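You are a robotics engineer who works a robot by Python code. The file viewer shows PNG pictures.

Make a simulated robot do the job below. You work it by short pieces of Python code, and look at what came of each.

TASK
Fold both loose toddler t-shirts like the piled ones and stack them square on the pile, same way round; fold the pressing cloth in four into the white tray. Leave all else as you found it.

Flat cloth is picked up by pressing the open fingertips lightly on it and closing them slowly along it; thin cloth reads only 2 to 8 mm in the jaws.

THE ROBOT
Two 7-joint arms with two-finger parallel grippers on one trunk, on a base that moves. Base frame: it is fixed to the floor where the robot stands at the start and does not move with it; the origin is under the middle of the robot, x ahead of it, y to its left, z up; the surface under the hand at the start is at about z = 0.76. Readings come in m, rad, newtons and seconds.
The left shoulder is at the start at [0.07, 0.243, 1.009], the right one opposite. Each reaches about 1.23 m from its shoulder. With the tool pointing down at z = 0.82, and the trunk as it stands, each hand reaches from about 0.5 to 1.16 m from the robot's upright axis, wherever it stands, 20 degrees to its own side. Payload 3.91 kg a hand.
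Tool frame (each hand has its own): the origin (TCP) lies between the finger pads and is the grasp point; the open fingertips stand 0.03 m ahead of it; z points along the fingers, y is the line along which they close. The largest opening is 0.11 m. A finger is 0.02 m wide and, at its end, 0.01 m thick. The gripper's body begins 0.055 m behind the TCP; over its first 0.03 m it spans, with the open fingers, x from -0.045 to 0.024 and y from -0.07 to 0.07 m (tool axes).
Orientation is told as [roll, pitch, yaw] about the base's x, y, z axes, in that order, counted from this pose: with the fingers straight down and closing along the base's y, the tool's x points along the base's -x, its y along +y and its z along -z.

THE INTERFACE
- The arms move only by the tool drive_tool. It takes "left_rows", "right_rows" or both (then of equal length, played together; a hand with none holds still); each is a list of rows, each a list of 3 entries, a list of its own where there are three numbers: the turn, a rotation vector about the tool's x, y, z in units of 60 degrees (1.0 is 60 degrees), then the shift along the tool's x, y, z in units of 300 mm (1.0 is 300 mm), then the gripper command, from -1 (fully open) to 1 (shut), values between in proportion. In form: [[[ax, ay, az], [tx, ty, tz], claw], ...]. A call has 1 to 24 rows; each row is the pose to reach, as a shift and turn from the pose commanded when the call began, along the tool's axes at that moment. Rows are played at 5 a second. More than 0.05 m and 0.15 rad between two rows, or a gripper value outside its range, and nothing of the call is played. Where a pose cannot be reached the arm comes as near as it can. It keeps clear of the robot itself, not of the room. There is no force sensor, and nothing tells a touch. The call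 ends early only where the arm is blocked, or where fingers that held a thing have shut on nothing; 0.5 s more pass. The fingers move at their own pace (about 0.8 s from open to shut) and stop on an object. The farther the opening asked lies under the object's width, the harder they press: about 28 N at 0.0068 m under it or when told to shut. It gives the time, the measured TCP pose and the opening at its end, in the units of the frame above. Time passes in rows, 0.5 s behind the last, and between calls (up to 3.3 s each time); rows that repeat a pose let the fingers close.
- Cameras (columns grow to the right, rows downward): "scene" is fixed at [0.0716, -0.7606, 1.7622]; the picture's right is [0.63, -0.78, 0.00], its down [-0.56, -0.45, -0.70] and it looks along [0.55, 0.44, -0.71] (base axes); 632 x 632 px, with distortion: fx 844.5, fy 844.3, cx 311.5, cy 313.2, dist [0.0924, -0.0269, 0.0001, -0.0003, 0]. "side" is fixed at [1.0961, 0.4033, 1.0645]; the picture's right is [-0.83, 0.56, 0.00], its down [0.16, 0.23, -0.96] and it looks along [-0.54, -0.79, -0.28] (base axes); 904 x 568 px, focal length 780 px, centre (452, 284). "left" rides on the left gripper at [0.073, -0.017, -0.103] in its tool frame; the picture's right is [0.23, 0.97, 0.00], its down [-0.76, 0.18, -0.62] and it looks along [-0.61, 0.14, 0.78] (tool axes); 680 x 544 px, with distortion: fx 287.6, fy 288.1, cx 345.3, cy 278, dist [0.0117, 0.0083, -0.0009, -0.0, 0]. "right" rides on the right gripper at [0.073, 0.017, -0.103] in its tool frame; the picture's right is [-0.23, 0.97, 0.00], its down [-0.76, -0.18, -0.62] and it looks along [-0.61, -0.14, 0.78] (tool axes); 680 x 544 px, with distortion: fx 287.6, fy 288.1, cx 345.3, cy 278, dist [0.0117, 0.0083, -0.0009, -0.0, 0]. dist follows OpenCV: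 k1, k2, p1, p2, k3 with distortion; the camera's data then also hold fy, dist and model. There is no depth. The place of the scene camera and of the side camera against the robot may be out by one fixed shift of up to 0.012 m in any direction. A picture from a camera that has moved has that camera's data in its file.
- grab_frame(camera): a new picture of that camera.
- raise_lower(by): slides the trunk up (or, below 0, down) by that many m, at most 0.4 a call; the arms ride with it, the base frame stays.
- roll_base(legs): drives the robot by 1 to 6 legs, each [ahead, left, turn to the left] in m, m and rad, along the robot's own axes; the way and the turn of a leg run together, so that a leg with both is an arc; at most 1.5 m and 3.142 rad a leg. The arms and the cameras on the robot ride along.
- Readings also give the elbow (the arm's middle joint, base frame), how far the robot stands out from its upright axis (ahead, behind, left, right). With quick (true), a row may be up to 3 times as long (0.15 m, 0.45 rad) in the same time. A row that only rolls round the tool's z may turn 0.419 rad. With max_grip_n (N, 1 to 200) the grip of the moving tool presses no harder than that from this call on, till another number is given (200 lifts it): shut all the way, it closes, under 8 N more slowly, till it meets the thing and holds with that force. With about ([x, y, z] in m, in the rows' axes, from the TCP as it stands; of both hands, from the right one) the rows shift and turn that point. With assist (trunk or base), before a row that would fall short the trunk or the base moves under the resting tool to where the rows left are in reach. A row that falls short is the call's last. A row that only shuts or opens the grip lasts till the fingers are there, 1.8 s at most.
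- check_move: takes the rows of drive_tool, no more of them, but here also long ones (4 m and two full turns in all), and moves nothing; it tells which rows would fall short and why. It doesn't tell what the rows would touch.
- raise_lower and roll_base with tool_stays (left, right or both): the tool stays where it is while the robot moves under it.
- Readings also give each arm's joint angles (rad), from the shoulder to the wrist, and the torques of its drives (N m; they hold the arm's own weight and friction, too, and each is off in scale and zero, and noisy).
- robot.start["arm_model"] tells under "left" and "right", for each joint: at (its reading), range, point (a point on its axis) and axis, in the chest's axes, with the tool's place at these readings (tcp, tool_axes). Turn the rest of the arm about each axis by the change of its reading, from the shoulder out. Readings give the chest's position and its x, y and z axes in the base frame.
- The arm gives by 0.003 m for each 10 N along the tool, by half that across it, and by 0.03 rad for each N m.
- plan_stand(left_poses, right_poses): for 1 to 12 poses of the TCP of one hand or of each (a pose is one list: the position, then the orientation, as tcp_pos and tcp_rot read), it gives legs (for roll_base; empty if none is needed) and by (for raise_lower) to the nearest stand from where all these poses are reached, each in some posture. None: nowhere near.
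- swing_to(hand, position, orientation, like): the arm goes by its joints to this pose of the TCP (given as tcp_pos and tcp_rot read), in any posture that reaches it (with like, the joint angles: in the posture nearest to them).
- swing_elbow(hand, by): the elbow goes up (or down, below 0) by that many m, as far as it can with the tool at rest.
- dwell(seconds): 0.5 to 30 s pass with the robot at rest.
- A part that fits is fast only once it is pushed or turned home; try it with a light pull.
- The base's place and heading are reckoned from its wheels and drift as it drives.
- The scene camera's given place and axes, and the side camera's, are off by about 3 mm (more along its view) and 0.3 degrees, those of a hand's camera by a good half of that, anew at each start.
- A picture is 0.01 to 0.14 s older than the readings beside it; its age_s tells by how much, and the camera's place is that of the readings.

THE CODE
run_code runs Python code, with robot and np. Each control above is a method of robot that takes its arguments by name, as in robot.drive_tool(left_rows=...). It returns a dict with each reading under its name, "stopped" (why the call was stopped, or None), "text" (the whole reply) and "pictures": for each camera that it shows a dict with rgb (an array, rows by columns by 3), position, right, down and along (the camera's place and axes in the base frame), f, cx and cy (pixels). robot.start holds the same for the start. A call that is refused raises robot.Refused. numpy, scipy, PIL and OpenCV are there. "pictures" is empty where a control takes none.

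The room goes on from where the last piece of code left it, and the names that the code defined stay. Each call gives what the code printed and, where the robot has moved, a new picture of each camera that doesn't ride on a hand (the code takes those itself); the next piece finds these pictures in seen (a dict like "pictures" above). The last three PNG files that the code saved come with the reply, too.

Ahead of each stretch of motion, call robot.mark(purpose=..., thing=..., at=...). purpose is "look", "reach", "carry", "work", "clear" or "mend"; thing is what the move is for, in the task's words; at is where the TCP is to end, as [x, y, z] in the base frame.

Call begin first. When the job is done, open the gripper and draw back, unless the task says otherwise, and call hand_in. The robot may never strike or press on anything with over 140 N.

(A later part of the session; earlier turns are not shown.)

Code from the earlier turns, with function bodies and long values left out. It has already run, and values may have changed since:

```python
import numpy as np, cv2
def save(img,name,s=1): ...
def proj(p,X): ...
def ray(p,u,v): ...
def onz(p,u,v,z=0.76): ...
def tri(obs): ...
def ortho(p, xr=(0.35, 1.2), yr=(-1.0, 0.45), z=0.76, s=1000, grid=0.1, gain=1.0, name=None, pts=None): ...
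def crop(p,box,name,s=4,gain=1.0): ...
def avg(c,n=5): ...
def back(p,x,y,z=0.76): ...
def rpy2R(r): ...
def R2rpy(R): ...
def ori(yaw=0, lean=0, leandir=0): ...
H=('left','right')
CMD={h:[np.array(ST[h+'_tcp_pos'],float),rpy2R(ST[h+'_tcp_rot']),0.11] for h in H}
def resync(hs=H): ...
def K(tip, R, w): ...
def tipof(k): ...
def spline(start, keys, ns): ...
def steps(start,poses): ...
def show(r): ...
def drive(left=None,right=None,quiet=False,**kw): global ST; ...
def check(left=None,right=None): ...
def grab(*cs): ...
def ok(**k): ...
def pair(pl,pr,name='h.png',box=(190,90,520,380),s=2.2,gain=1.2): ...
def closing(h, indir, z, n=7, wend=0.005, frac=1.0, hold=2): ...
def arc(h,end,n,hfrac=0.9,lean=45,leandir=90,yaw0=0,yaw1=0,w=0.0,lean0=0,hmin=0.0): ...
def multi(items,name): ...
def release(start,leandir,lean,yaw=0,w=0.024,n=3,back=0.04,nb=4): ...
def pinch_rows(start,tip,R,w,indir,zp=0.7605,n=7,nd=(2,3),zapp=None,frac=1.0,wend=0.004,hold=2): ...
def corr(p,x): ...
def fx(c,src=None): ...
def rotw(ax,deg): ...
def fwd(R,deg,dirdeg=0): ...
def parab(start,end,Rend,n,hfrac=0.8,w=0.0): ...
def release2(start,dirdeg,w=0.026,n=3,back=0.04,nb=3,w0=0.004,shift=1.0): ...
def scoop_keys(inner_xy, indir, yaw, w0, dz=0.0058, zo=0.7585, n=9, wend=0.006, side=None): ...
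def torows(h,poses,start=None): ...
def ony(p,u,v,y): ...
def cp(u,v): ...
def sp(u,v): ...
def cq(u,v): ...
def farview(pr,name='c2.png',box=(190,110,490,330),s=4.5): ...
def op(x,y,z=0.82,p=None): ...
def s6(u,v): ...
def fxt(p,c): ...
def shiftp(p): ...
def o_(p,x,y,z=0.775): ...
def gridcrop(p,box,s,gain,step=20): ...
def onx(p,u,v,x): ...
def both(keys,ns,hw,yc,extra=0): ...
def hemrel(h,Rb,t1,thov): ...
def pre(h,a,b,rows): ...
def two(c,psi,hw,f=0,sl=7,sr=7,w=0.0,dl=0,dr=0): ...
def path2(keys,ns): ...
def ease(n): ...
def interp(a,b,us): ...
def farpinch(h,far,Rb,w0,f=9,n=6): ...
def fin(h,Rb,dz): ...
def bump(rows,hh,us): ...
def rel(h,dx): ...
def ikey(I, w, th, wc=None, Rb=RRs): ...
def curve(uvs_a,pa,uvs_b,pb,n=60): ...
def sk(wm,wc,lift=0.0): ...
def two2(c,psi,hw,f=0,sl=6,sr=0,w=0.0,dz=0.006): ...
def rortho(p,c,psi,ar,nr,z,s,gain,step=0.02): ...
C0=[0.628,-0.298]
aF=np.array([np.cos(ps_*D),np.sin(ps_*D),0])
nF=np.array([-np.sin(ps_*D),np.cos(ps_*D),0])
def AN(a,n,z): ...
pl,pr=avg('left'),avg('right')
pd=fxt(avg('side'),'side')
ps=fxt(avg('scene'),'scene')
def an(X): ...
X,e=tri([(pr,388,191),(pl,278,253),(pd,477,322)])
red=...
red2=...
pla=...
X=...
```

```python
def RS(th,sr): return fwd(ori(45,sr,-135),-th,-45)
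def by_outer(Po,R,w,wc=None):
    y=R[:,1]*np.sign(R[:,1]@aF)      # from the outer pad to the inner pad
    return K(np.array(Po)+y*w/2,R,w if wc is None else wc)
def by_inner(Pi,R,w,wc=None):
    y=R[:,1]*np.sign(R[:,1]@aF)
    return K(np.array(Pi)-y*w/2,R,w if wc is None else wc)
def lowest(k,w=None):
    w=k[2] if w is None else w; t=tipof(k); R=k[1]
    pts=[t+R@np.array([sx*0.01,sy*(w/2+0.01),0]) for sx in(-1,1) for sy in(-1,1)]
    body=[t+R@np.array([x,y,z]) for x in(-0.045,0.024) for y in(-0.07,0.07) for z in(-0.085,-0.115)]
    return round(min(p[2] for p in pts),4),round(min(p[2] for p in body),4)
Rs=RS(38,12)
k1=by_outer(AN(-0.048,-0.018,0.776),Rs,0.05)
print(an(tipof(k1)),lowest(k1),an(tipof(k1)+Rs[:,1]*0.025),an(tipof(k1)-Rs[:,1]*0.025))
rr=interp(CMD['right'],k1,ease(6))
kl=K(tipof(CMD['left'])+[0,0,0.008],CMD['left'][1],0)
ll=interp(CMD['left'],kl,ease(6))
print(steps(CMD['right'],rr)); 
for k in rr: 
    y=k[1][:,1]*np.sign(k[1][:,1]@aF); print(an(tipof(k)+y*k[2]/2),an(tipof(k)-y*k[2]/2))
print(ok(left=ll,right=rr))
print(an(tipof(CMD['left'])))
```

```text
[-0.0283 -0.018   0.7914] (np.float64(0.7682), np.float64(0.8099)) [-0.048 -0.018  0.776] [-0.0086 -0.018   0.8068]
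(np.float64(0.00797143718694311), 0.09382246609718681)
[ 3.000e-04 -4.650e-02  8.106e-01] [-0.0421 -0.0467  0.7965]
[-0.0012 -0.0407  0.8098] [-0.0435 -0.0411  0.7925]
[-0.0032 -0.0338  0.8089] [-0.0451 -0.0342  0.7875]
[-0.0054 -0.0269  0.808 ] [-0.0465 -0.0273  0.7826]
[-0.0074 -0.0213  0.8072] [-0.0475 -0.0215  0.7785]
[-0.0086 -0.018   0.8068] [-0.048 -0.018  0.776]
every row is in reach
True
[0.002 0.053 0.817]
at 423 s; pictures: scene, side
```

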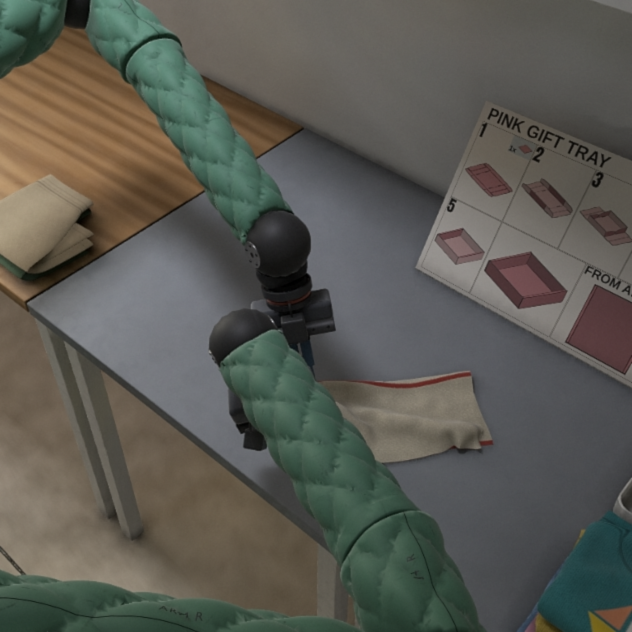

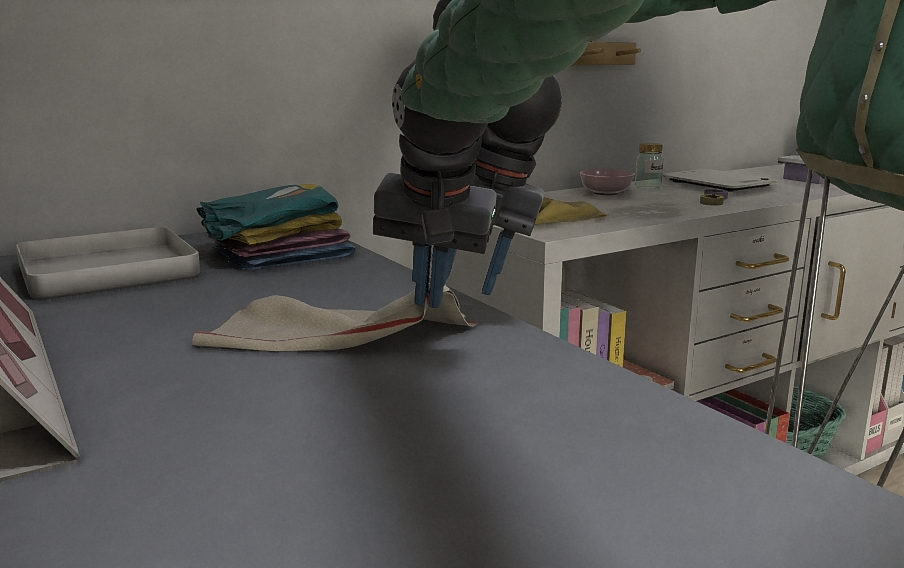

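```python
robot.mark(purpose='reach',thing='pressing cloth',at=[float(v) for v in k1[0]])
r=drive(left=ll,right=rr)
pl,pr=avg('left'),avg('right'); pd=fxt(avg('side'),'side')
multi([gridcrop(pl,(230,200,340,310),7,1.4,10),gridcrop(pr,(280,160,440,330),5,1.4,10)],'a.png')
gridcrop(pd,(410,260,510,340),11,1.4,10).save('b.png')
```

```text
t 424.7 stopped: None
left tip [ 0.6671 -0.2614  0.8253] err mm [0.3 0.6 0.3] rot err [0.001 0.002 0.003] open 0.0041 elbow [0.783, 0.27, 1.215]
    q [1.613, 0.796, -1.984, 2.086, 1.431, -0.881, -0.536] tau [41.9, -0.85, 14.64, 3.65, -0.25, 0.47, 0.14]
right tip [ 0.5958 -0.2901  0.7921] err mm [0.5 0.6 0.7] rot err [ 0.003 -0.002  0.   ] open 0.0482 elbow [0.297, -0.682, 1.09]
    q [1.346, 0.48, -1.918, 2.234, 0.436, -1.513, 0.536] tau [43.87, 0.31, 13.9, 6.6, -0.31, -0.14, -0.05]
at 425 s; pictures: scene, side, a.png, b.png
```

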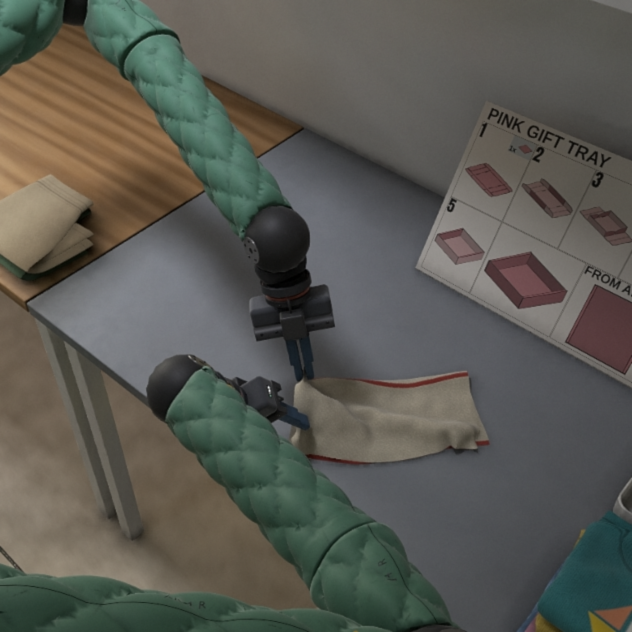

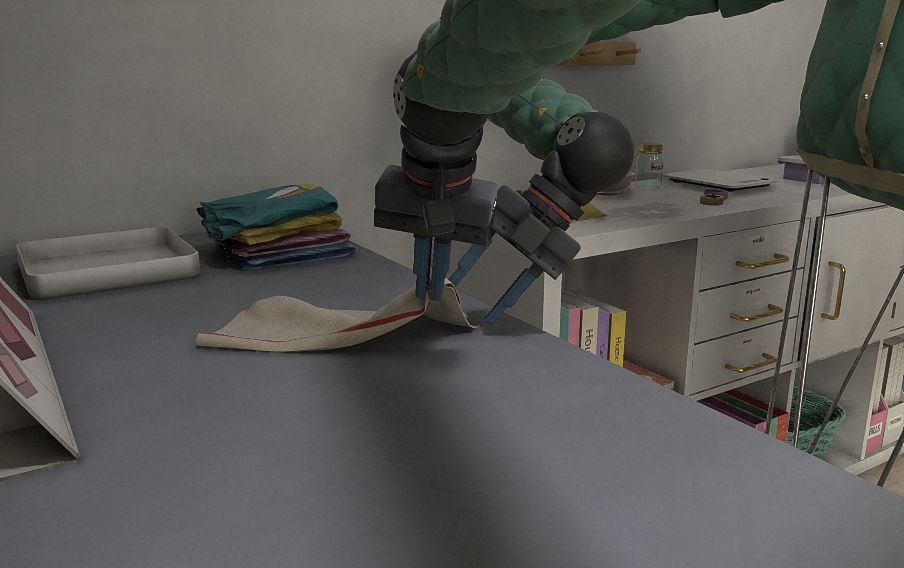

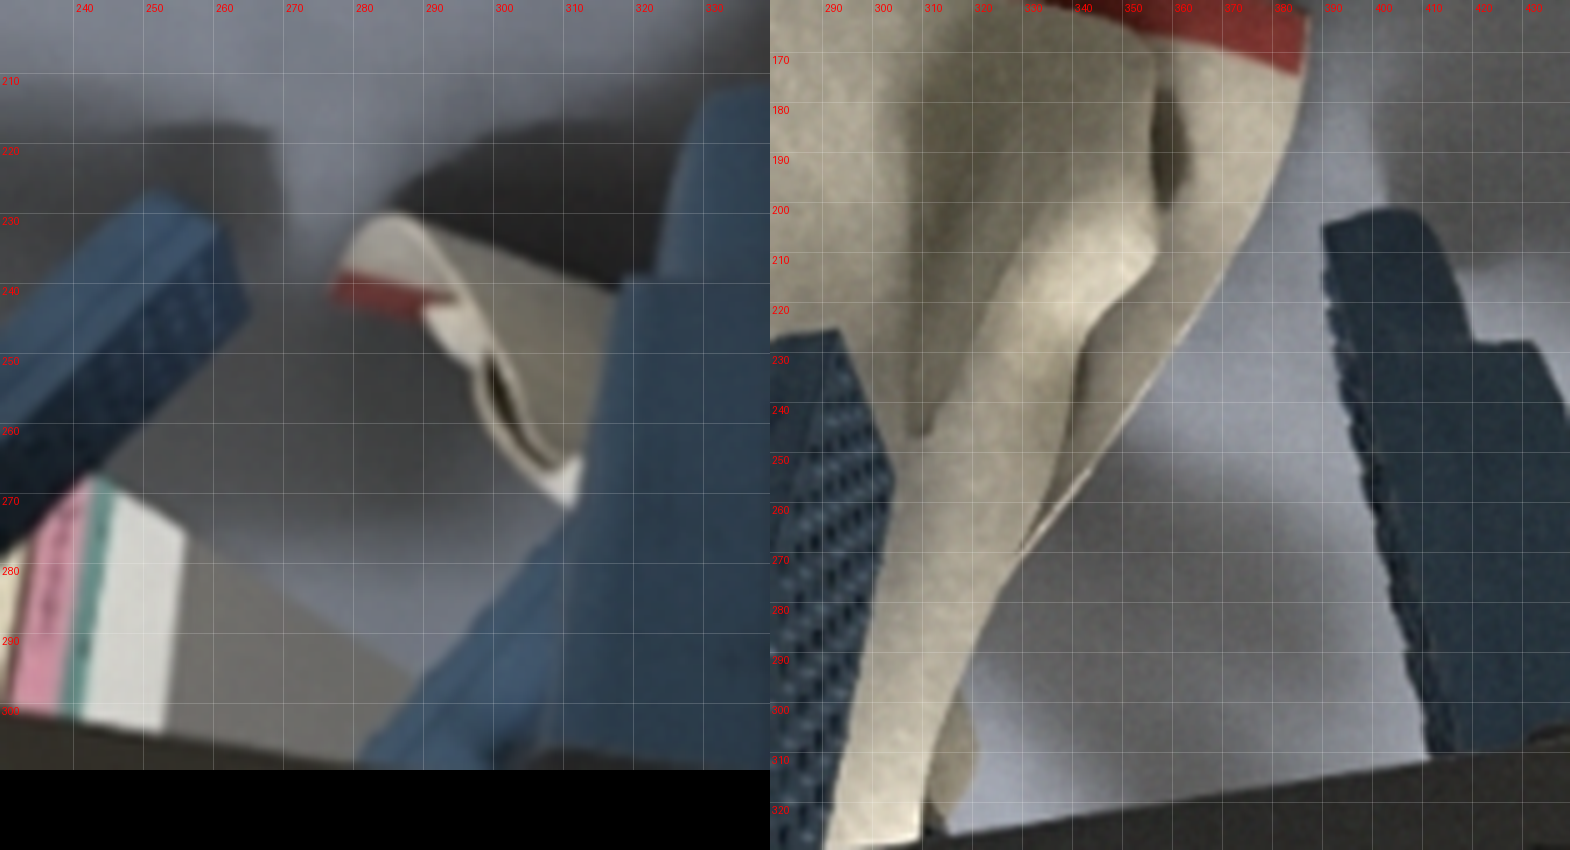

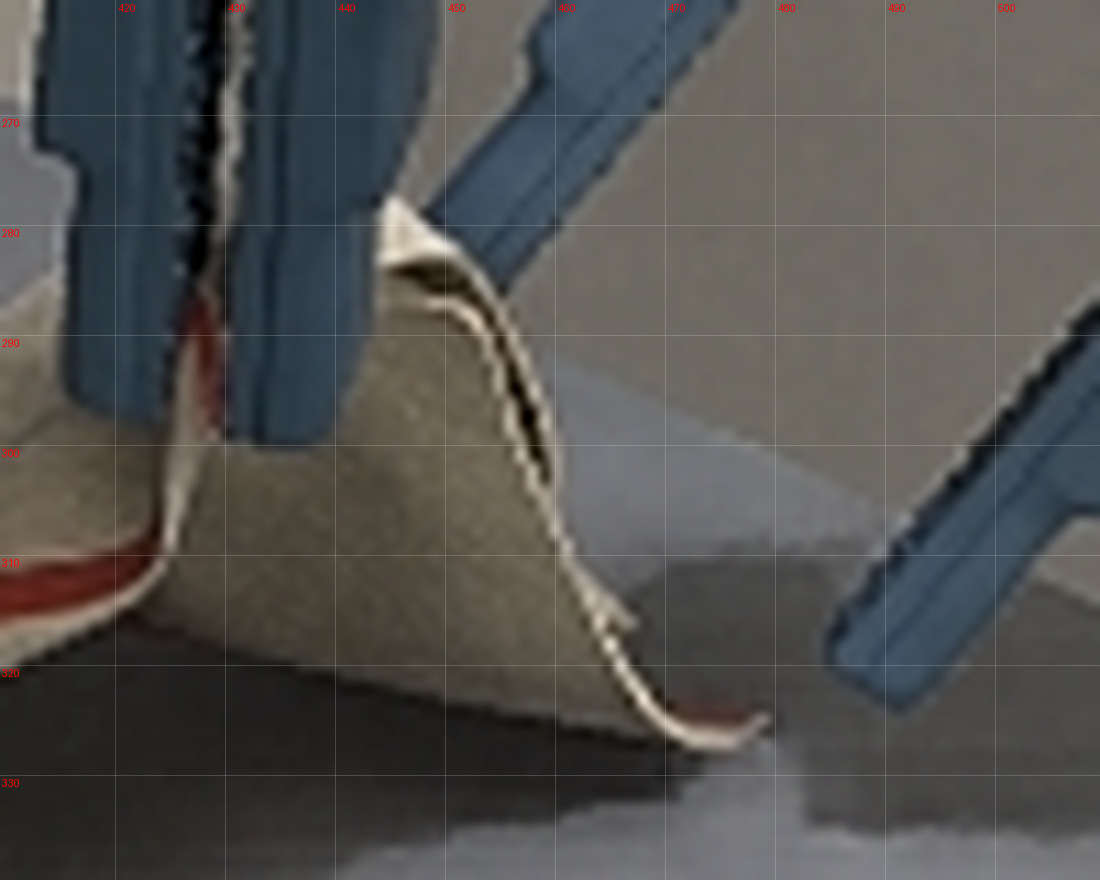

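```python
ra=[(387,162),(385,175),(381,190),(376,203),(368,218),(360,230),(350,244),(340,258),(330,270),(320,288),(312,310)]
red=curve(ra,pr,[(479,324.5),(476,327),(472,327),(468,324),(464,317),(461,309),(458,301),(455,292),(452,287),(446,286)],pd)
for X in red: print(an(X))
red2=curve(ra,pr,[(276,242),(278,238),(281,232),(285,230),(290,233),(295,241),(300,250),(304,260),(308,266)],pl)
for X in red2: print(an(X))
print(an(tri([(pr,387,162),(pl,276,242),(pd,479,324.5)])[0]))
print('plain')
pla=curve([(354,167),(357,175),(356,190),(357,208),(348,219),(342,228),(339,245),(331,268)],pr,[(297,247),(292,248),(290,244),(294,244),(297,250),(297,256),(301,263),(306,268),(311,272)],pl)
for X in pla: print(an(X))
print(an(tri([(pr,357,208),(pl,290,244),(pd,467,316)])[0]),tri([(pr,357,208),(pl,290,244),(pd,467,316)])[1])
```

```text
[387. 162.] [ 0.5746 -0.298   0.7616] 0.0018 [479. 324.]
[385. 175.] [ 0.5783 -0.2938  0.7639] 0.0011 [479. 324.]
[381. 190.] [ 0.5837 -0.2892  0.7664] 0.0 [478. 325.]
[376. 203.] [ 0.5932 -0.2858  0.7668] 0.0001 [474. 327.]
[368. 218.] [ 0.6013 -0.2829  0.7717] 0.0 [469. 325.]
[360. 230.] [ 0.6065 -0.2814  0.7778] 0.0001 [466. 321.]
[350. 244.] [ 0.6117 -0.28    0.7862] 0.0001 [463. 315.]
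[340. 258.] [ 0.6161 -0.2786  0.795 ] 0.0002 [461. 309.]
[330. 270.] [ 0.6196 -0.2784  0.8038] 0.0002 [458. 301.]
[320. 288.] [ 0.6252 -0.2753  0.814 ] 0.0 [456. 294.]
[312. 310.] [ 0.634  -0.2693  0.8247] 0.0001 [452. 287.]
[-0.0378 -0.0377  0.7616]
[-0.0381 -0.0322  0.7639]
[-0.0375 -0.0251  0.7664]
[-0.0332 -0.016   0.7668]
[-0.0295 -0.0082  0.7717]
[-0.027  -0.0035  0.7778]
[-0.0243  0.0012  0.7862]
[-0.0221  0.0052  0.795 ]
[-0.0198  0.0079  0.8038]
[-0.018  0.014  0.814]
[-0.0161  0.0245  0.8247]
[387. 162.] [ 0.5805 -0.298   0.7546] 0.0015 [281. 232.]
[385. 175.] [ 0.5838 -0.2944  0.7587] 0.0018 [281. 232.]
[381. 190.] [ 0.588  -0.2904  0.7638] 0.0017 [281. 232.]
[376. 203.] [ 0.5921 -0.287   0.7686] 0.0012 [281. 232.]
[368. 218.] [ 0.5973 -0.2835  0.7748] 0.0 [281. 232.]
[360. 230.] [ 0.605  -0.2816  0.7788] 0.0001 [286. 231.]
[350. 244.] [ 0.6111 -0.2801  0.7865] 0.0001 [291. 234.]
[340. 258.] [ 0.616  -0.2787  0.7952] 0.0001 [294. 240.]
[330. 270.] [ 0.62   -0.2783  0.8035] 0.0001 [298. 247.]
[320. 288.] [ 0.6257 -0.2752  0.8138] 0.0001 [302. 254.]
[312. 310.] [ 0.6326 -0.2696  0.8252] 0.0001 [304. 261.]
[-0.0336 -0.0336  0.7546]
[-0.0338 -0.0287  0.7587]
[-0.0337 -0.0229  0.7638]
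[-0.0331 -0.0176  0.7686]
[-0.032  -0.0114  0.7748]
[-0.0279 -0.0046  0.7788]
[-2.460e-02  7.000e-04  7.865e-01]
[-0.0221  0.0051  0.7952]
[-0.0196  0.0082  0.8035]
[-0.0178  0.0144  0.8138]
[-0.0168  0.0233  0.8252]
[-0.0372 -0.0383  0.7619]
plain
[354. 167.] [ 0.5869 -0.3073  0.7659] 0.0 [292. 244.]
[357. 175.] [ 0.5877 -0.3039  0.768 ] 0.0006 [290. 244.]
[356. 190.] [ 0.5915 -0.2994  0.7725] 0.001 [290. 244.]
[357. 208.] [ 0.5959 -0.2934  0.7777] 0.002 [290. 244.]
[348. 219.] [ 0.6001 -0.2913  0.7826] 0.0001 [290. 244.]
[342. 228.] [ 0.6053 -0.2901  0.7861] 0.0 [294. 244.]
[339. 245.] [ 0.6104 -0.2848  0.7925] 0.0001 [294. 245.]
[331. 268.] [ 0.6176 -0.2789  0.8031] 0.0 [296. 248.]
[-0.0225 -0.0356  0.7659]
[-0.0243 -0.0327  0.768 ]
[-0.0248 -0.0268  0.7725]
[-0.0259 -0.0195  0.7777]
[-0.0245 -0.015   0.7826]
[-0.0216 -0.0105  0.7861]
[-0.0218 -0.0031  0.7925]
[-0.0209  0.0062  0.8031]
[-0.0257 -0.0194  0.7779] [0.0023303901680712708, 0.0016206029414417775, 0.0007367977158363067]
at 425 s; pictures: none, as the robot has not moved
```

```python
print([j['range'] for j in robot.start['arm_model']['right']['joints']] if 'joints' in robot.start['arm_model']['right'] else robot.start['arm_model']['right'])
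Rs=RS(37,17); nc=-0.0055; w0=0.046; ai=-0.005; zo=0.7695
yv=Rs[:,1]*np.sign(Rs[:,1]@aF); print('y',yv@aF,yv@nF,yv[2])
def sk(wm,wc):
    wm=max(wm,0.004); lift=max(0,0.024-wm)/0.02*0.006
    Pi=AN(ai,nc,zo+lift+wm*yv[2]); return by_inner(Pi,Rs,wm,max(wc,0))
n=9
pre=interp(CMD['right'],sk(w0,w0),ease(3))
rows=pre+[sk(w0*(1-min(i,n)/n),w0*(1-(i-1)/n)) for i in range(1,n+2)]; rows+=[rows[-1]]*2
print(lowest(pre[-1]),an(tipof(rows[-1])),steps(CMD['right'],rows))
good=ok(right=rows)
if good:
    robot.mark(purpose='reach',thing='pressing cloth',at=[float(v) for v in rows[-1][0]])
    r=drive(right=rows)
    pl,pr=avg('left'),avg('right'); pd=fxt(avg('side'),'side')
    multi([gridcrop(pl,(230,190,360,320),6,1.4,10),gridcrop(pr,(260,130,440,330),4,1.4,10)],'a.png')
    gridcrop(pd,(410,260,510,340),11,1.4,10).save('b.png')
```

```text
{'at': [1.92457, 1.40551, -1.74481, 1.78512, 1.65841, -1.72404, 0.38101], 'range': [[-1.15192, 2.96706], [-0.40143, 2.56563], [-2.56563, 2.56563], [0.03491, 2.51327], [-2.86234, 2.86234], [-2.00713, 2.00713], [-3.00197, 3.00197]], 'point': [[0.0611, -0.1527, 0.0018], [0.0611, -0.2393, 0.002], [0.0861, -0.3993, 0.012], [0.1803, -0.7666, 0.042], [0.3396, -0.7422, 0.0721], [0.6502, -0.6171, 0.1281], [0.6511, -0.6175, 0.0731]], 'axis': [[0.0, -1.0, 0.0031], [0.3547, -0.003, -0.935], [0.1537, -0.9862, 0.0615], [-0.1897, 0.0316, 0.9813], [0.9149, 0.3685, 0.165], [0.3717, -0.9283, 0.0125], [0.0162, -0.0069, -0.9998]], 'slides': [False, False, False, False, False, False, False], 'tcp': [0.6533, -0.6185, -0.0619], 'tool_axes': [[-0.9999, -0.0001, -0.0162], [0.0001, 1.0, -0.0069], [0.0162, -0.0069, -0.9998]]}
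y 0.7986355100472928 9.363899747499195e-17 0.6018150231520483
(np.float64(0.7611), np.float64(0.8005)) [-0.0066 -0.0055  0.7767] (np.float64(0.006082230351517548), 0.03823428434614805)
every row is in reach
t 428.8 stopped: None
left tip [ 0.6672 -0.2613  0.825 ] err mm [0.4 0.7 0. ] rot err [0.001 0.002 0.003] open 0.0041 elbow [0.783, 0.27, 1.214]
    q [1.613, 0.796, -1.984, 2.086, 1.433, -0.881, -0.536] tau [42.21, -1.7, 14.32, 4.95, -0.26, 0.45, 0.32]
right tip [ 0.6202 -0.2968  0.7777] err mm [0.8 0.3 1. ] rot err [0.002 0.001 0.   ] open 0.0014 elbow [0.283, -0.691, 1.086]
    q [1.335, 0.51, -1.916, 2.189, 0.396, -1.368, 0.506] tau [43.96, 0.62, 13.87, 6.36, -0.25, -0.18, -0.07]
at 429 s; pictures: scene, side, a.png, b.png
```

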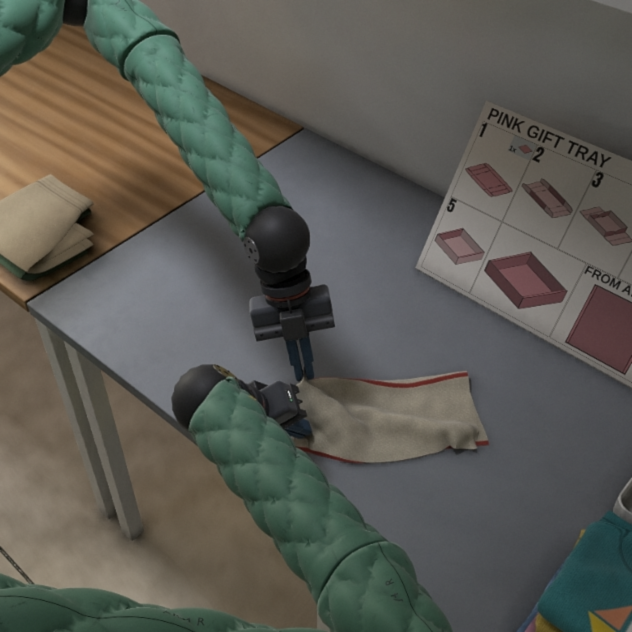

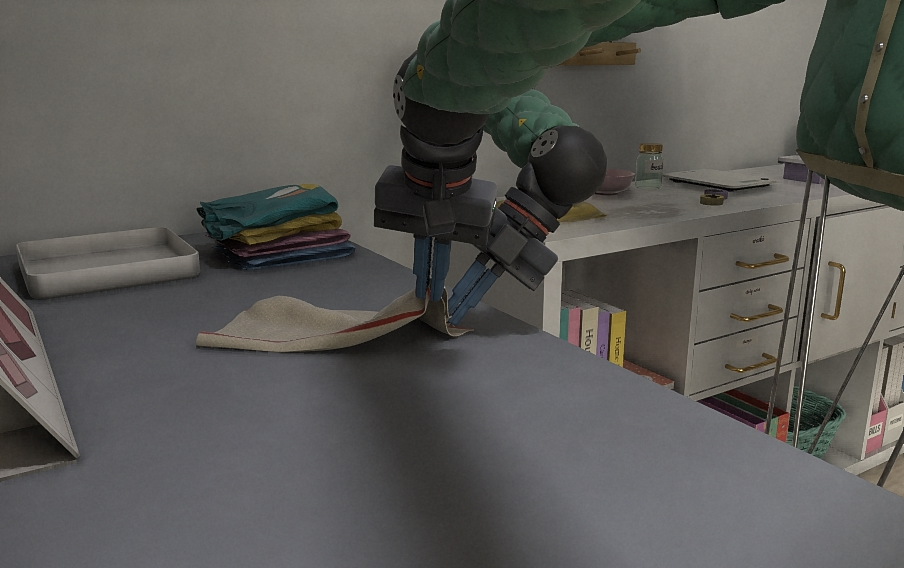

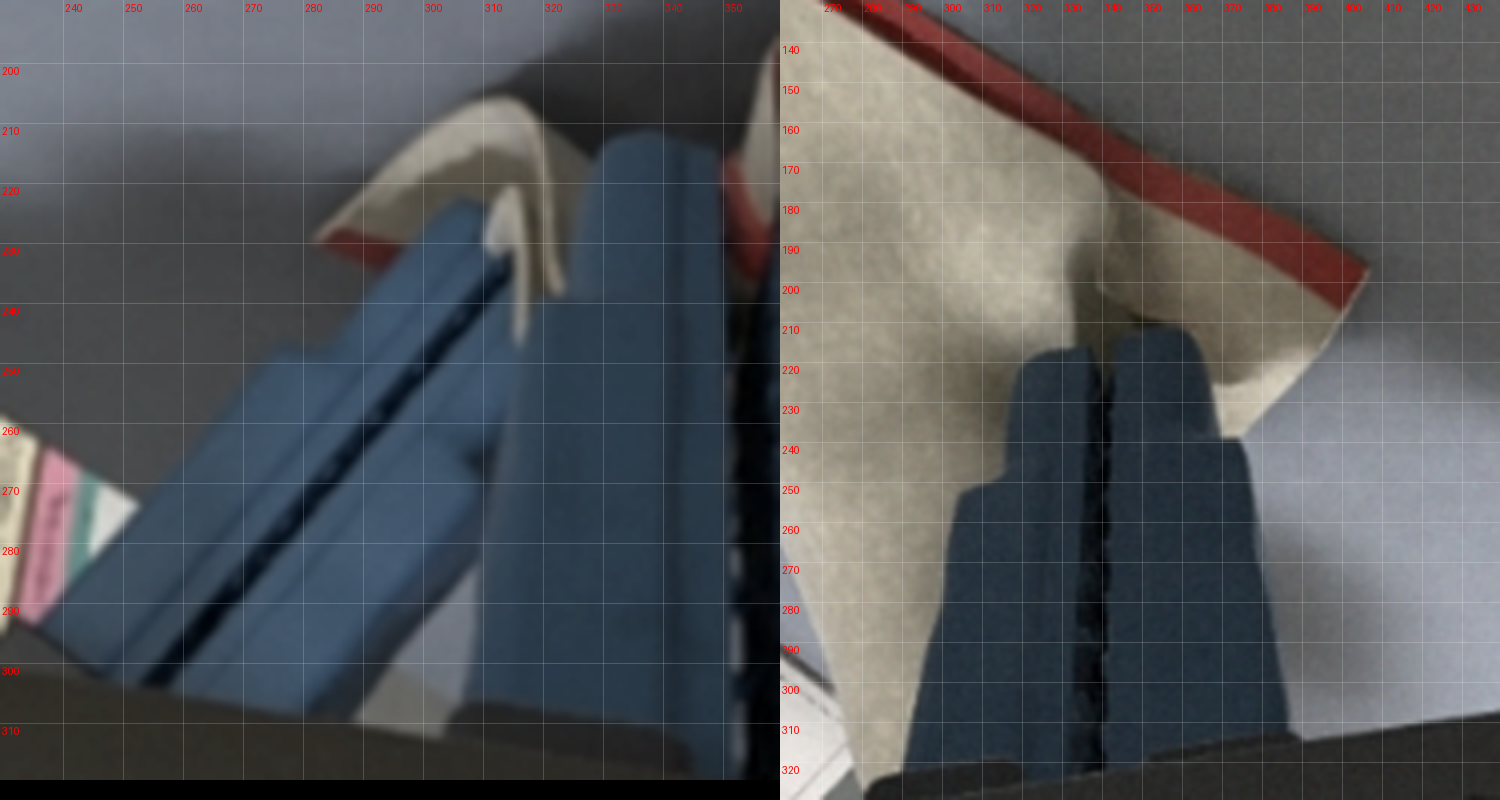

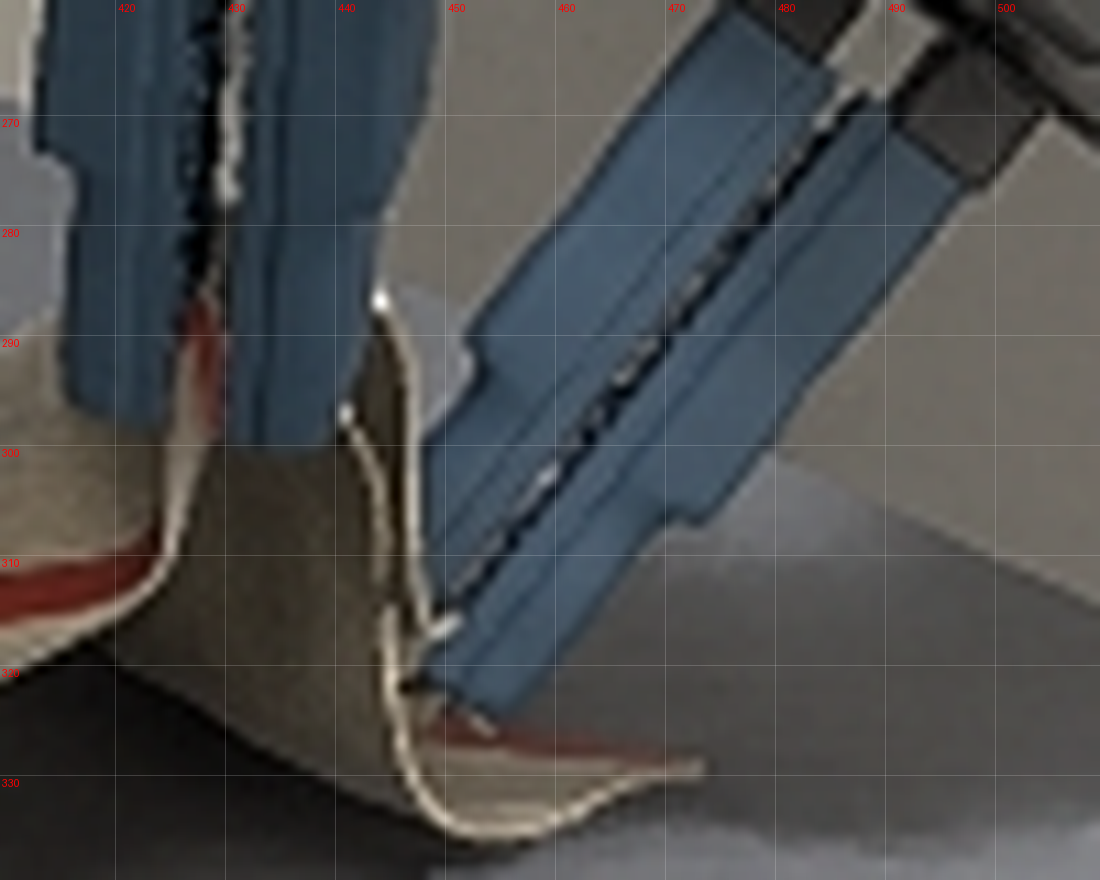

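```python
ps=fxt(avg('scene'),'scene')
multi([gridcrop(pr,(290,150,420,260),7,2.0,10),gridcrop(ps,(270,365,370,475),7,1.5,10)],'a.png')
X,e=tri([(pr,406,196),(pl,282,229),(pd,473,329)]); print('red corner',an(X),e)
X,e=tri([(pr,339,201),(pd,454,326)]); print('plain corner?',an(X),e)
for uv in [(375,239),(395,216),(342,176),(330,168),(300,151),(270,135)]: print(uv,an(onz(pr,*uv,0.764)))
rortho(pr,C0,-45,(-0.08,0.14),(-0.09,0.07),0.764,4000,1.5).save('b.png')
rortho(ps,C0,-45,(-0.08,0.32),(-0.14,0.14),0.764,2500,1.3).save('c.png')
```

```text
red corner [-0.0327 -0.0212  0.7619] [0.0023316568188938677, 0.0013589781157696938, 0.0010210158234260948]
plain corner? [-0.0071 -0.0176  0.7689] [0.004387925627962203, 0.004387925627961901]
(375, 239) [-0.0151  0.0142  0.764 ]
(395, 216) [-0.0299 -0.0094  0.764 ]
(342, 176) [-0.003  -0.0267  0.764 ]
(330, 168) [ 0.0032 -0.0299  0.764 ]
(300, 151) [ 0.0195 -0.0362  0.764 ]
(270, 135) [ 0.0368 -0.0421  0.764 ]
at 429 s; pictures: a.png, b.png, c.png
```

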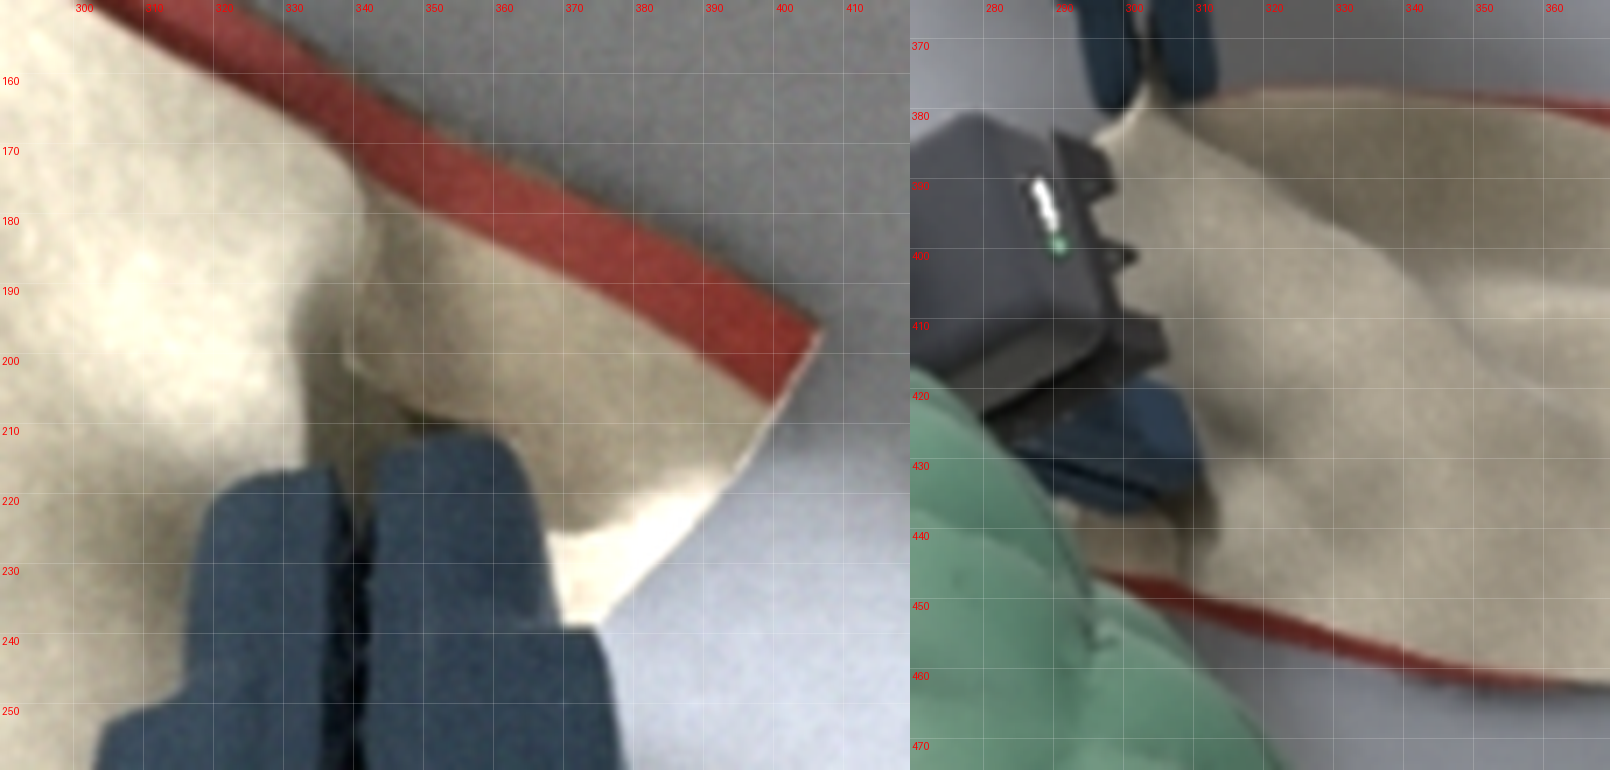

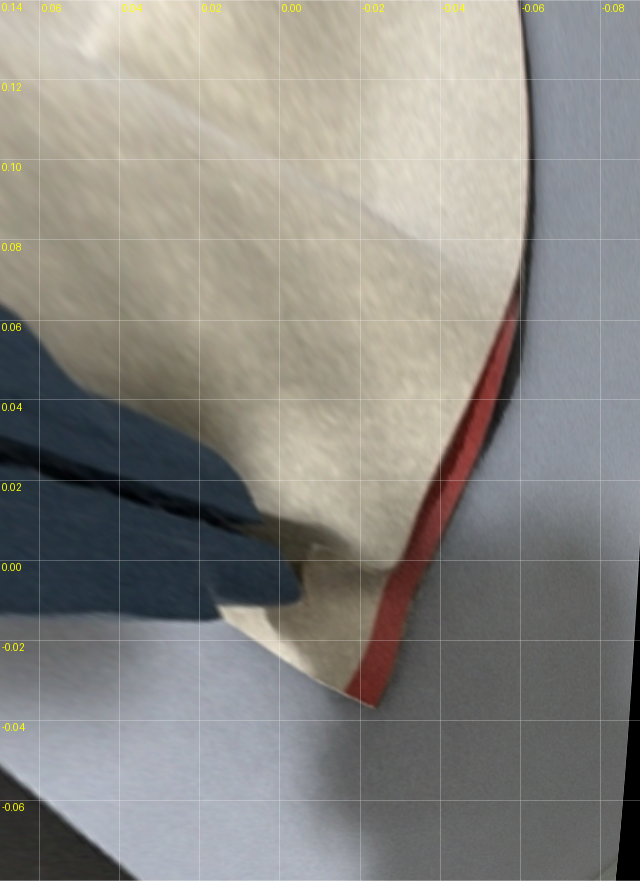

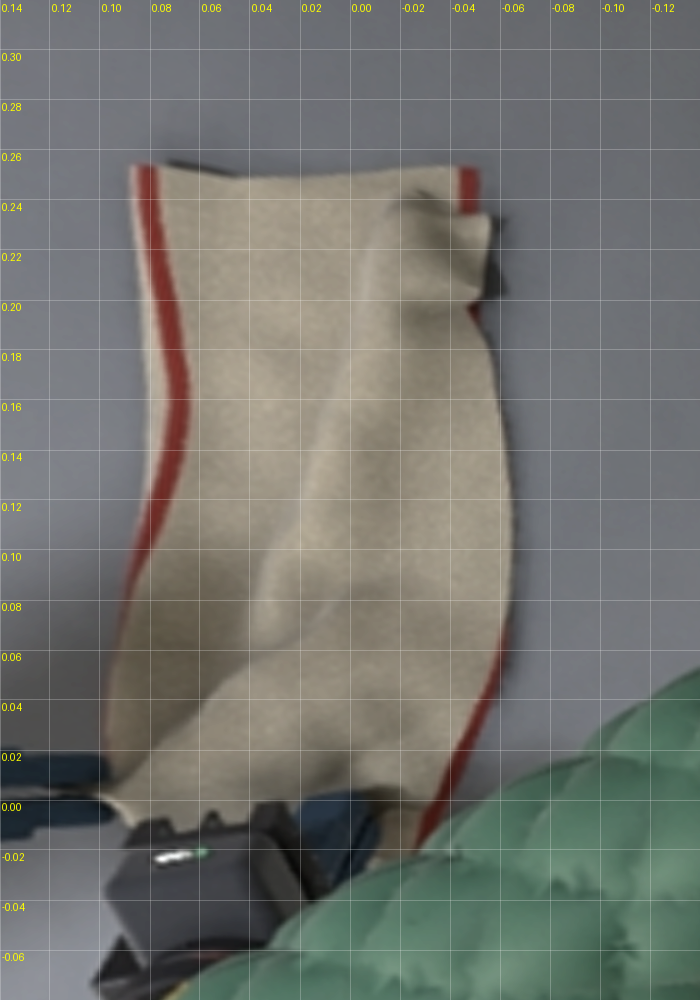

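```python
t0=tipof(CMD['right']); R_=CMD['right'][1]
k1=K(t0-0.012*aF+[0,0,0.010],RS(42,15),0); k2=K(t0-0.026*aF+0.002*nF+[0,0,0.010],RS(48,13),0)
rows=spline(CMD['right'],[k1,k2],[3,3])
print(steps(CMD['right'],rows),lowest(k2))
if ok(right=rows):
    robot.mark(purpose='mend',thing='pressing cloth',at=[float(v) for v in rows[-1][0]])
    r=drive(right=rows)
    pl,pr=avg('left'),avg('right'); pd=fxt(avg('side'),'side')
    multi([gridcrop(pl,(230,190,360,320),6,1.4,10),gridcrop(pr,(260,130,440,330),4,1.4,10)],'a.png')
    gridcrop(pd,(410,260,510,340),11,1.4,10).save('b.png')
```

```text
(np.float64(0.00628917251611424), 0.036793089725637544) (np.float64(0.7778), np.float64(0.7865))
every row is in reach
t 430.5 stopped: None
left tip [ 0.6672 -0.2612  0.8251] err mm [0.4 0.8 0.1] rot err [0.001 0.002 0.003] open 0.0041 elbow [0.783, 0.27, 1.215]
    q [1.613, 0.796, -1.984, 2.086, 1.431, -0.881, -0.534] tau [41.36, -2.59, 14.74, 3.49, -0.23, 0.36, 0.3]
right tip [ 0.6032 -0.2771  0.7875] err mm [0.7 0.3 0.7] rot err [ 0.001 -0.005  0.   ] open 0.0014 elbow [0.32, -0.661, 1.074]
    q [1.323, 0.419, -1.979, 2.224, 0.239, -1.62, 0.572] tau [43.27, -0.24, 12.5, 6.8, -0.6, -0.35, -0.03]
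at 431 s; pictures: scene, side, a.png, b.png
```

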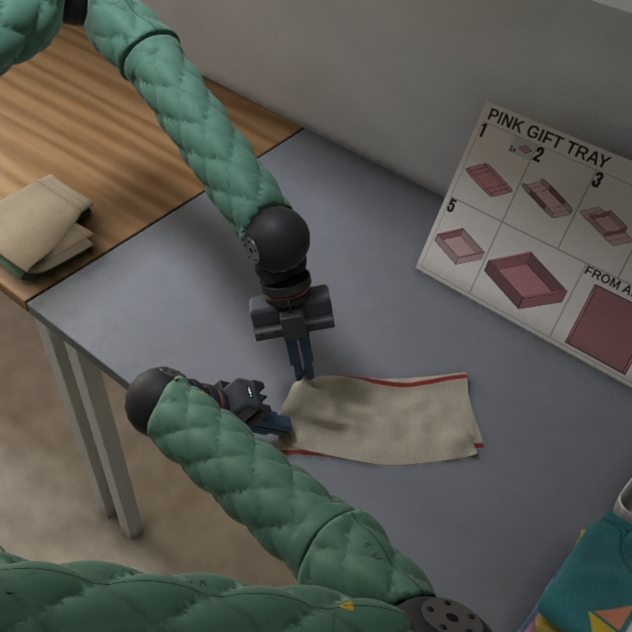

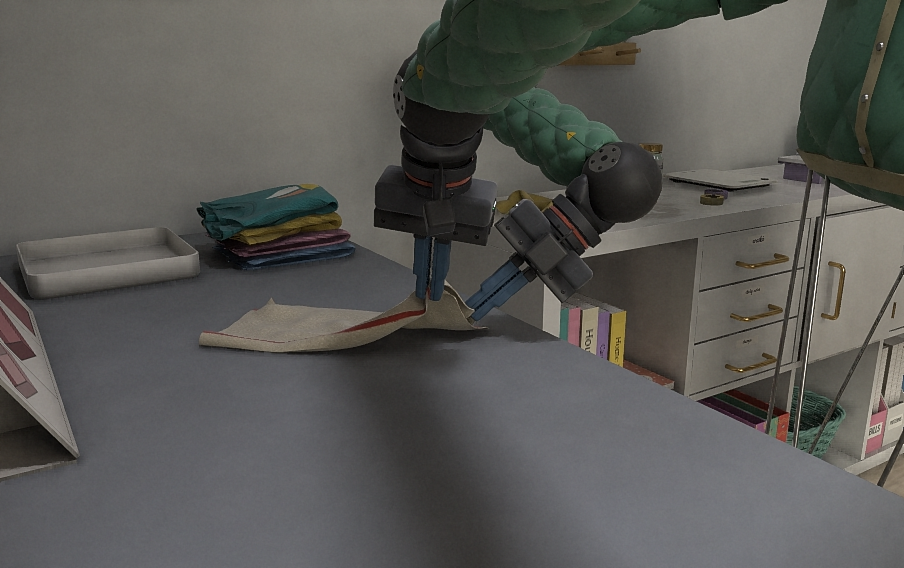

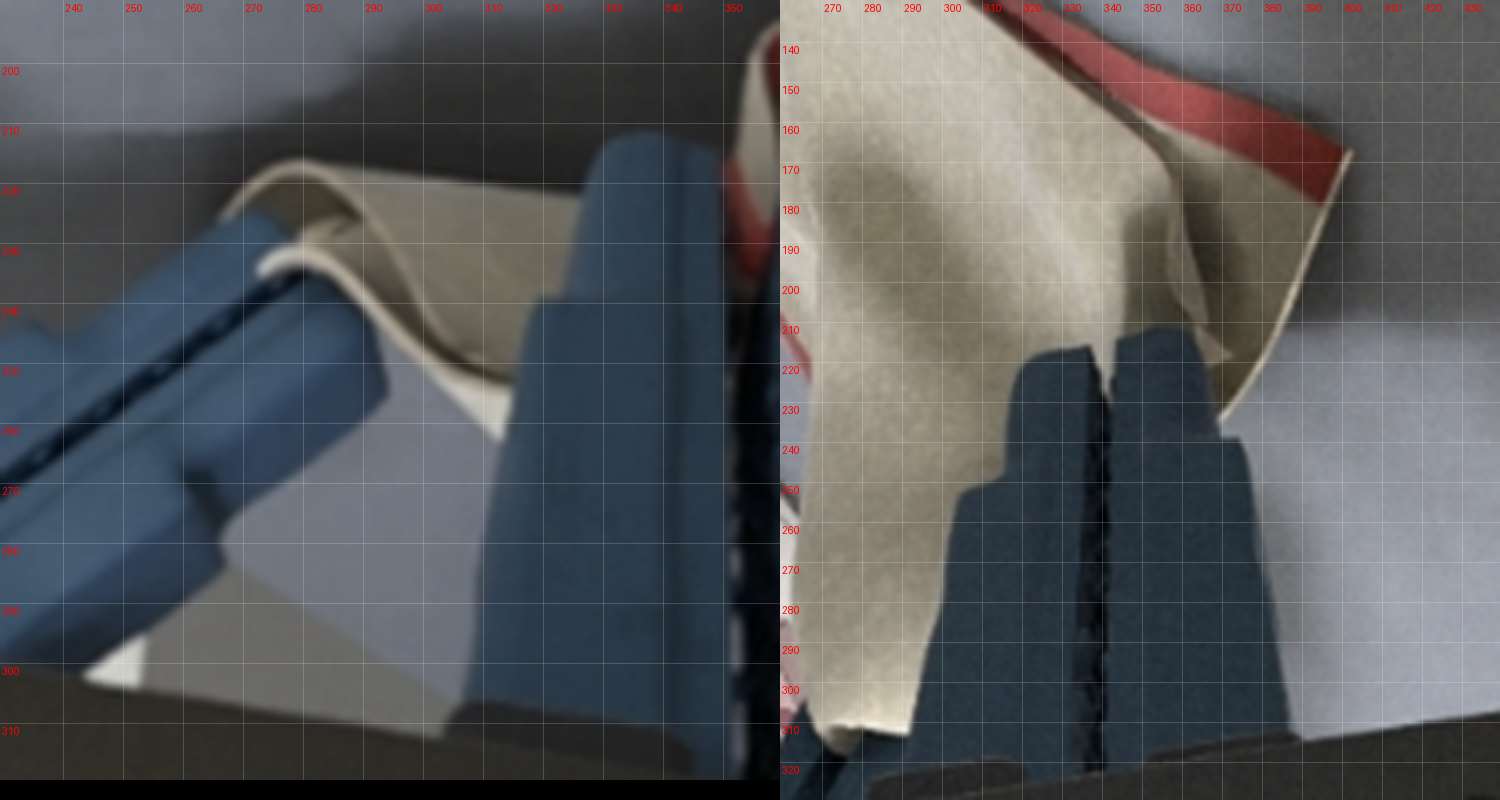

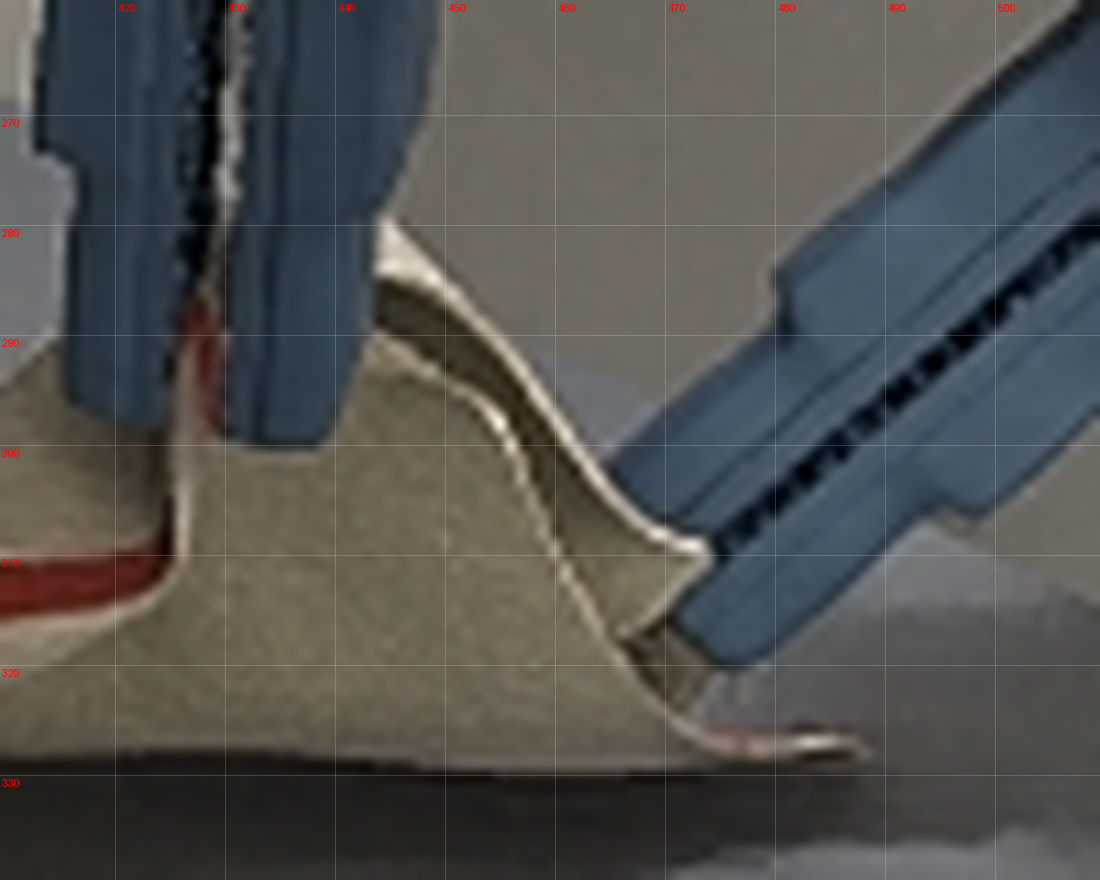

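```python
X,e=tri([(pr,402,167),(pd,488,328)]); print('red corner',an(X),e)
sd=[(488,328),(480,328),(474,328),(469,323),(464,316),(460,309),(456,299),(452,295),(444,290)]
le=[(265,227),(270,220),(279,216),(287,220),(294,231),(301,244),(308,251),(314,254)]
for X in curve([(392,190),(384,212),(376,226),(369,235)],pr,sd,pd): print(an(X))
for X in curve([(392,190),(384,212),(376,226),(369,235)],pr,le,pl): print(an(X))
for X in curve(sd[2:],pd,le,pl): print(an(X))
print('plain corner',an(onz(pr,372,218,0.768)),an(onz(pr,372,218,0.775)))
print(an(tipof(CMD['right'])))
ps=fxt(avg('scene'),'scene')
rortho(ps,C0,-45,(-0.08,0.32),(-0.14,0.14),0.764,2500,1.3).save('c.png')
gridcrop(pr,(320,140,420,260),8,2.0,10).save('a.png')
```

```text
red corner [-0.0499 -0.0276  0.7613] [0.002047901197474793, 0.0020479011974746776]
[392. 190.] [ 0.5799 -0.276   0.7659] 0.0001 [488. 328.]
[384. 212.] [ 0.5912 -0.2701  0.7697] 0.0001 [483. 328.]
[376. 226.] [ 0.6008 -0.2667  0.7727] 0.0 [478. 328.]
[369. 235.] [ 0.6084 -0.265   0.7754] 0.0001 [473. 327.]
[-0.0496 -0.0184  0.7659]
[-0.0457 -0.0063  0.7697]
[-0.0414  0.0029  0.7727]
[-0.0372  0.0095  0.7754]
[392. 190.] [ 0.5886 -0.2771  0.7606] 0.0016 [270. 220.]
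[384. 212.] [ 0.5948 -0.2714  0.7683] 0.0018 [270. 220.]
[376. 226.] [ 0.5995 -0.2679  0.7741] 0.0013 [270. 220.]
[369. 235.] [ 0.603  -0.2658  0.7784] 0.0004 [270. 220.]
[-0.0426 -0.0131  0.7606]
[-0.0423 -0.0047  0.7683]
[-0.0414  0.0011  0.7741]
[-0.0405  0.005   0.7784]
[474. 328.] [ 0.6028 -0.2714  0.7717] 0.0001 [275. 218.]
[469. 323.] [ 0.6136 -0.2661  0.7812] 0.0 [281. 217.]
[464. 316.] [ 0.6231 -0.2622  0.7922] 0.0001 [286. 220.]
[460. 309.] [ 0.6261 -0.2657  0.7997] 0.0 [293. 229.]
[456. 299.] [ 0.6329 -0.2636  0.8128] 0.0 [299. 239.]
[452. 295.] [ 0.6324 -0.2718  0.8151] 0.0 [307. 250.]
[444. 290.] [ 0.6413 -0.2705  0.8229] 0.002 [314. 254.]
[-0.0366  0.0009  0.7717]
[-0.0327  0.0123  0.7812]
[-0.0288  0.0219  0.7922]
[-0.0242  0.0215  0.7997]
[-0.0209  0.0278  0.8128]
[-0.0154  0.0216  0.8151]
[-0.01    0.0289  0.8229]
plain corner [-0.0341  0.0042  0.768 ] [-0.0422 -0.0049  0.775 ]
[-0.0326 -0.0035  0.7867]
at 431 s; pictures: c.png, a.png
```

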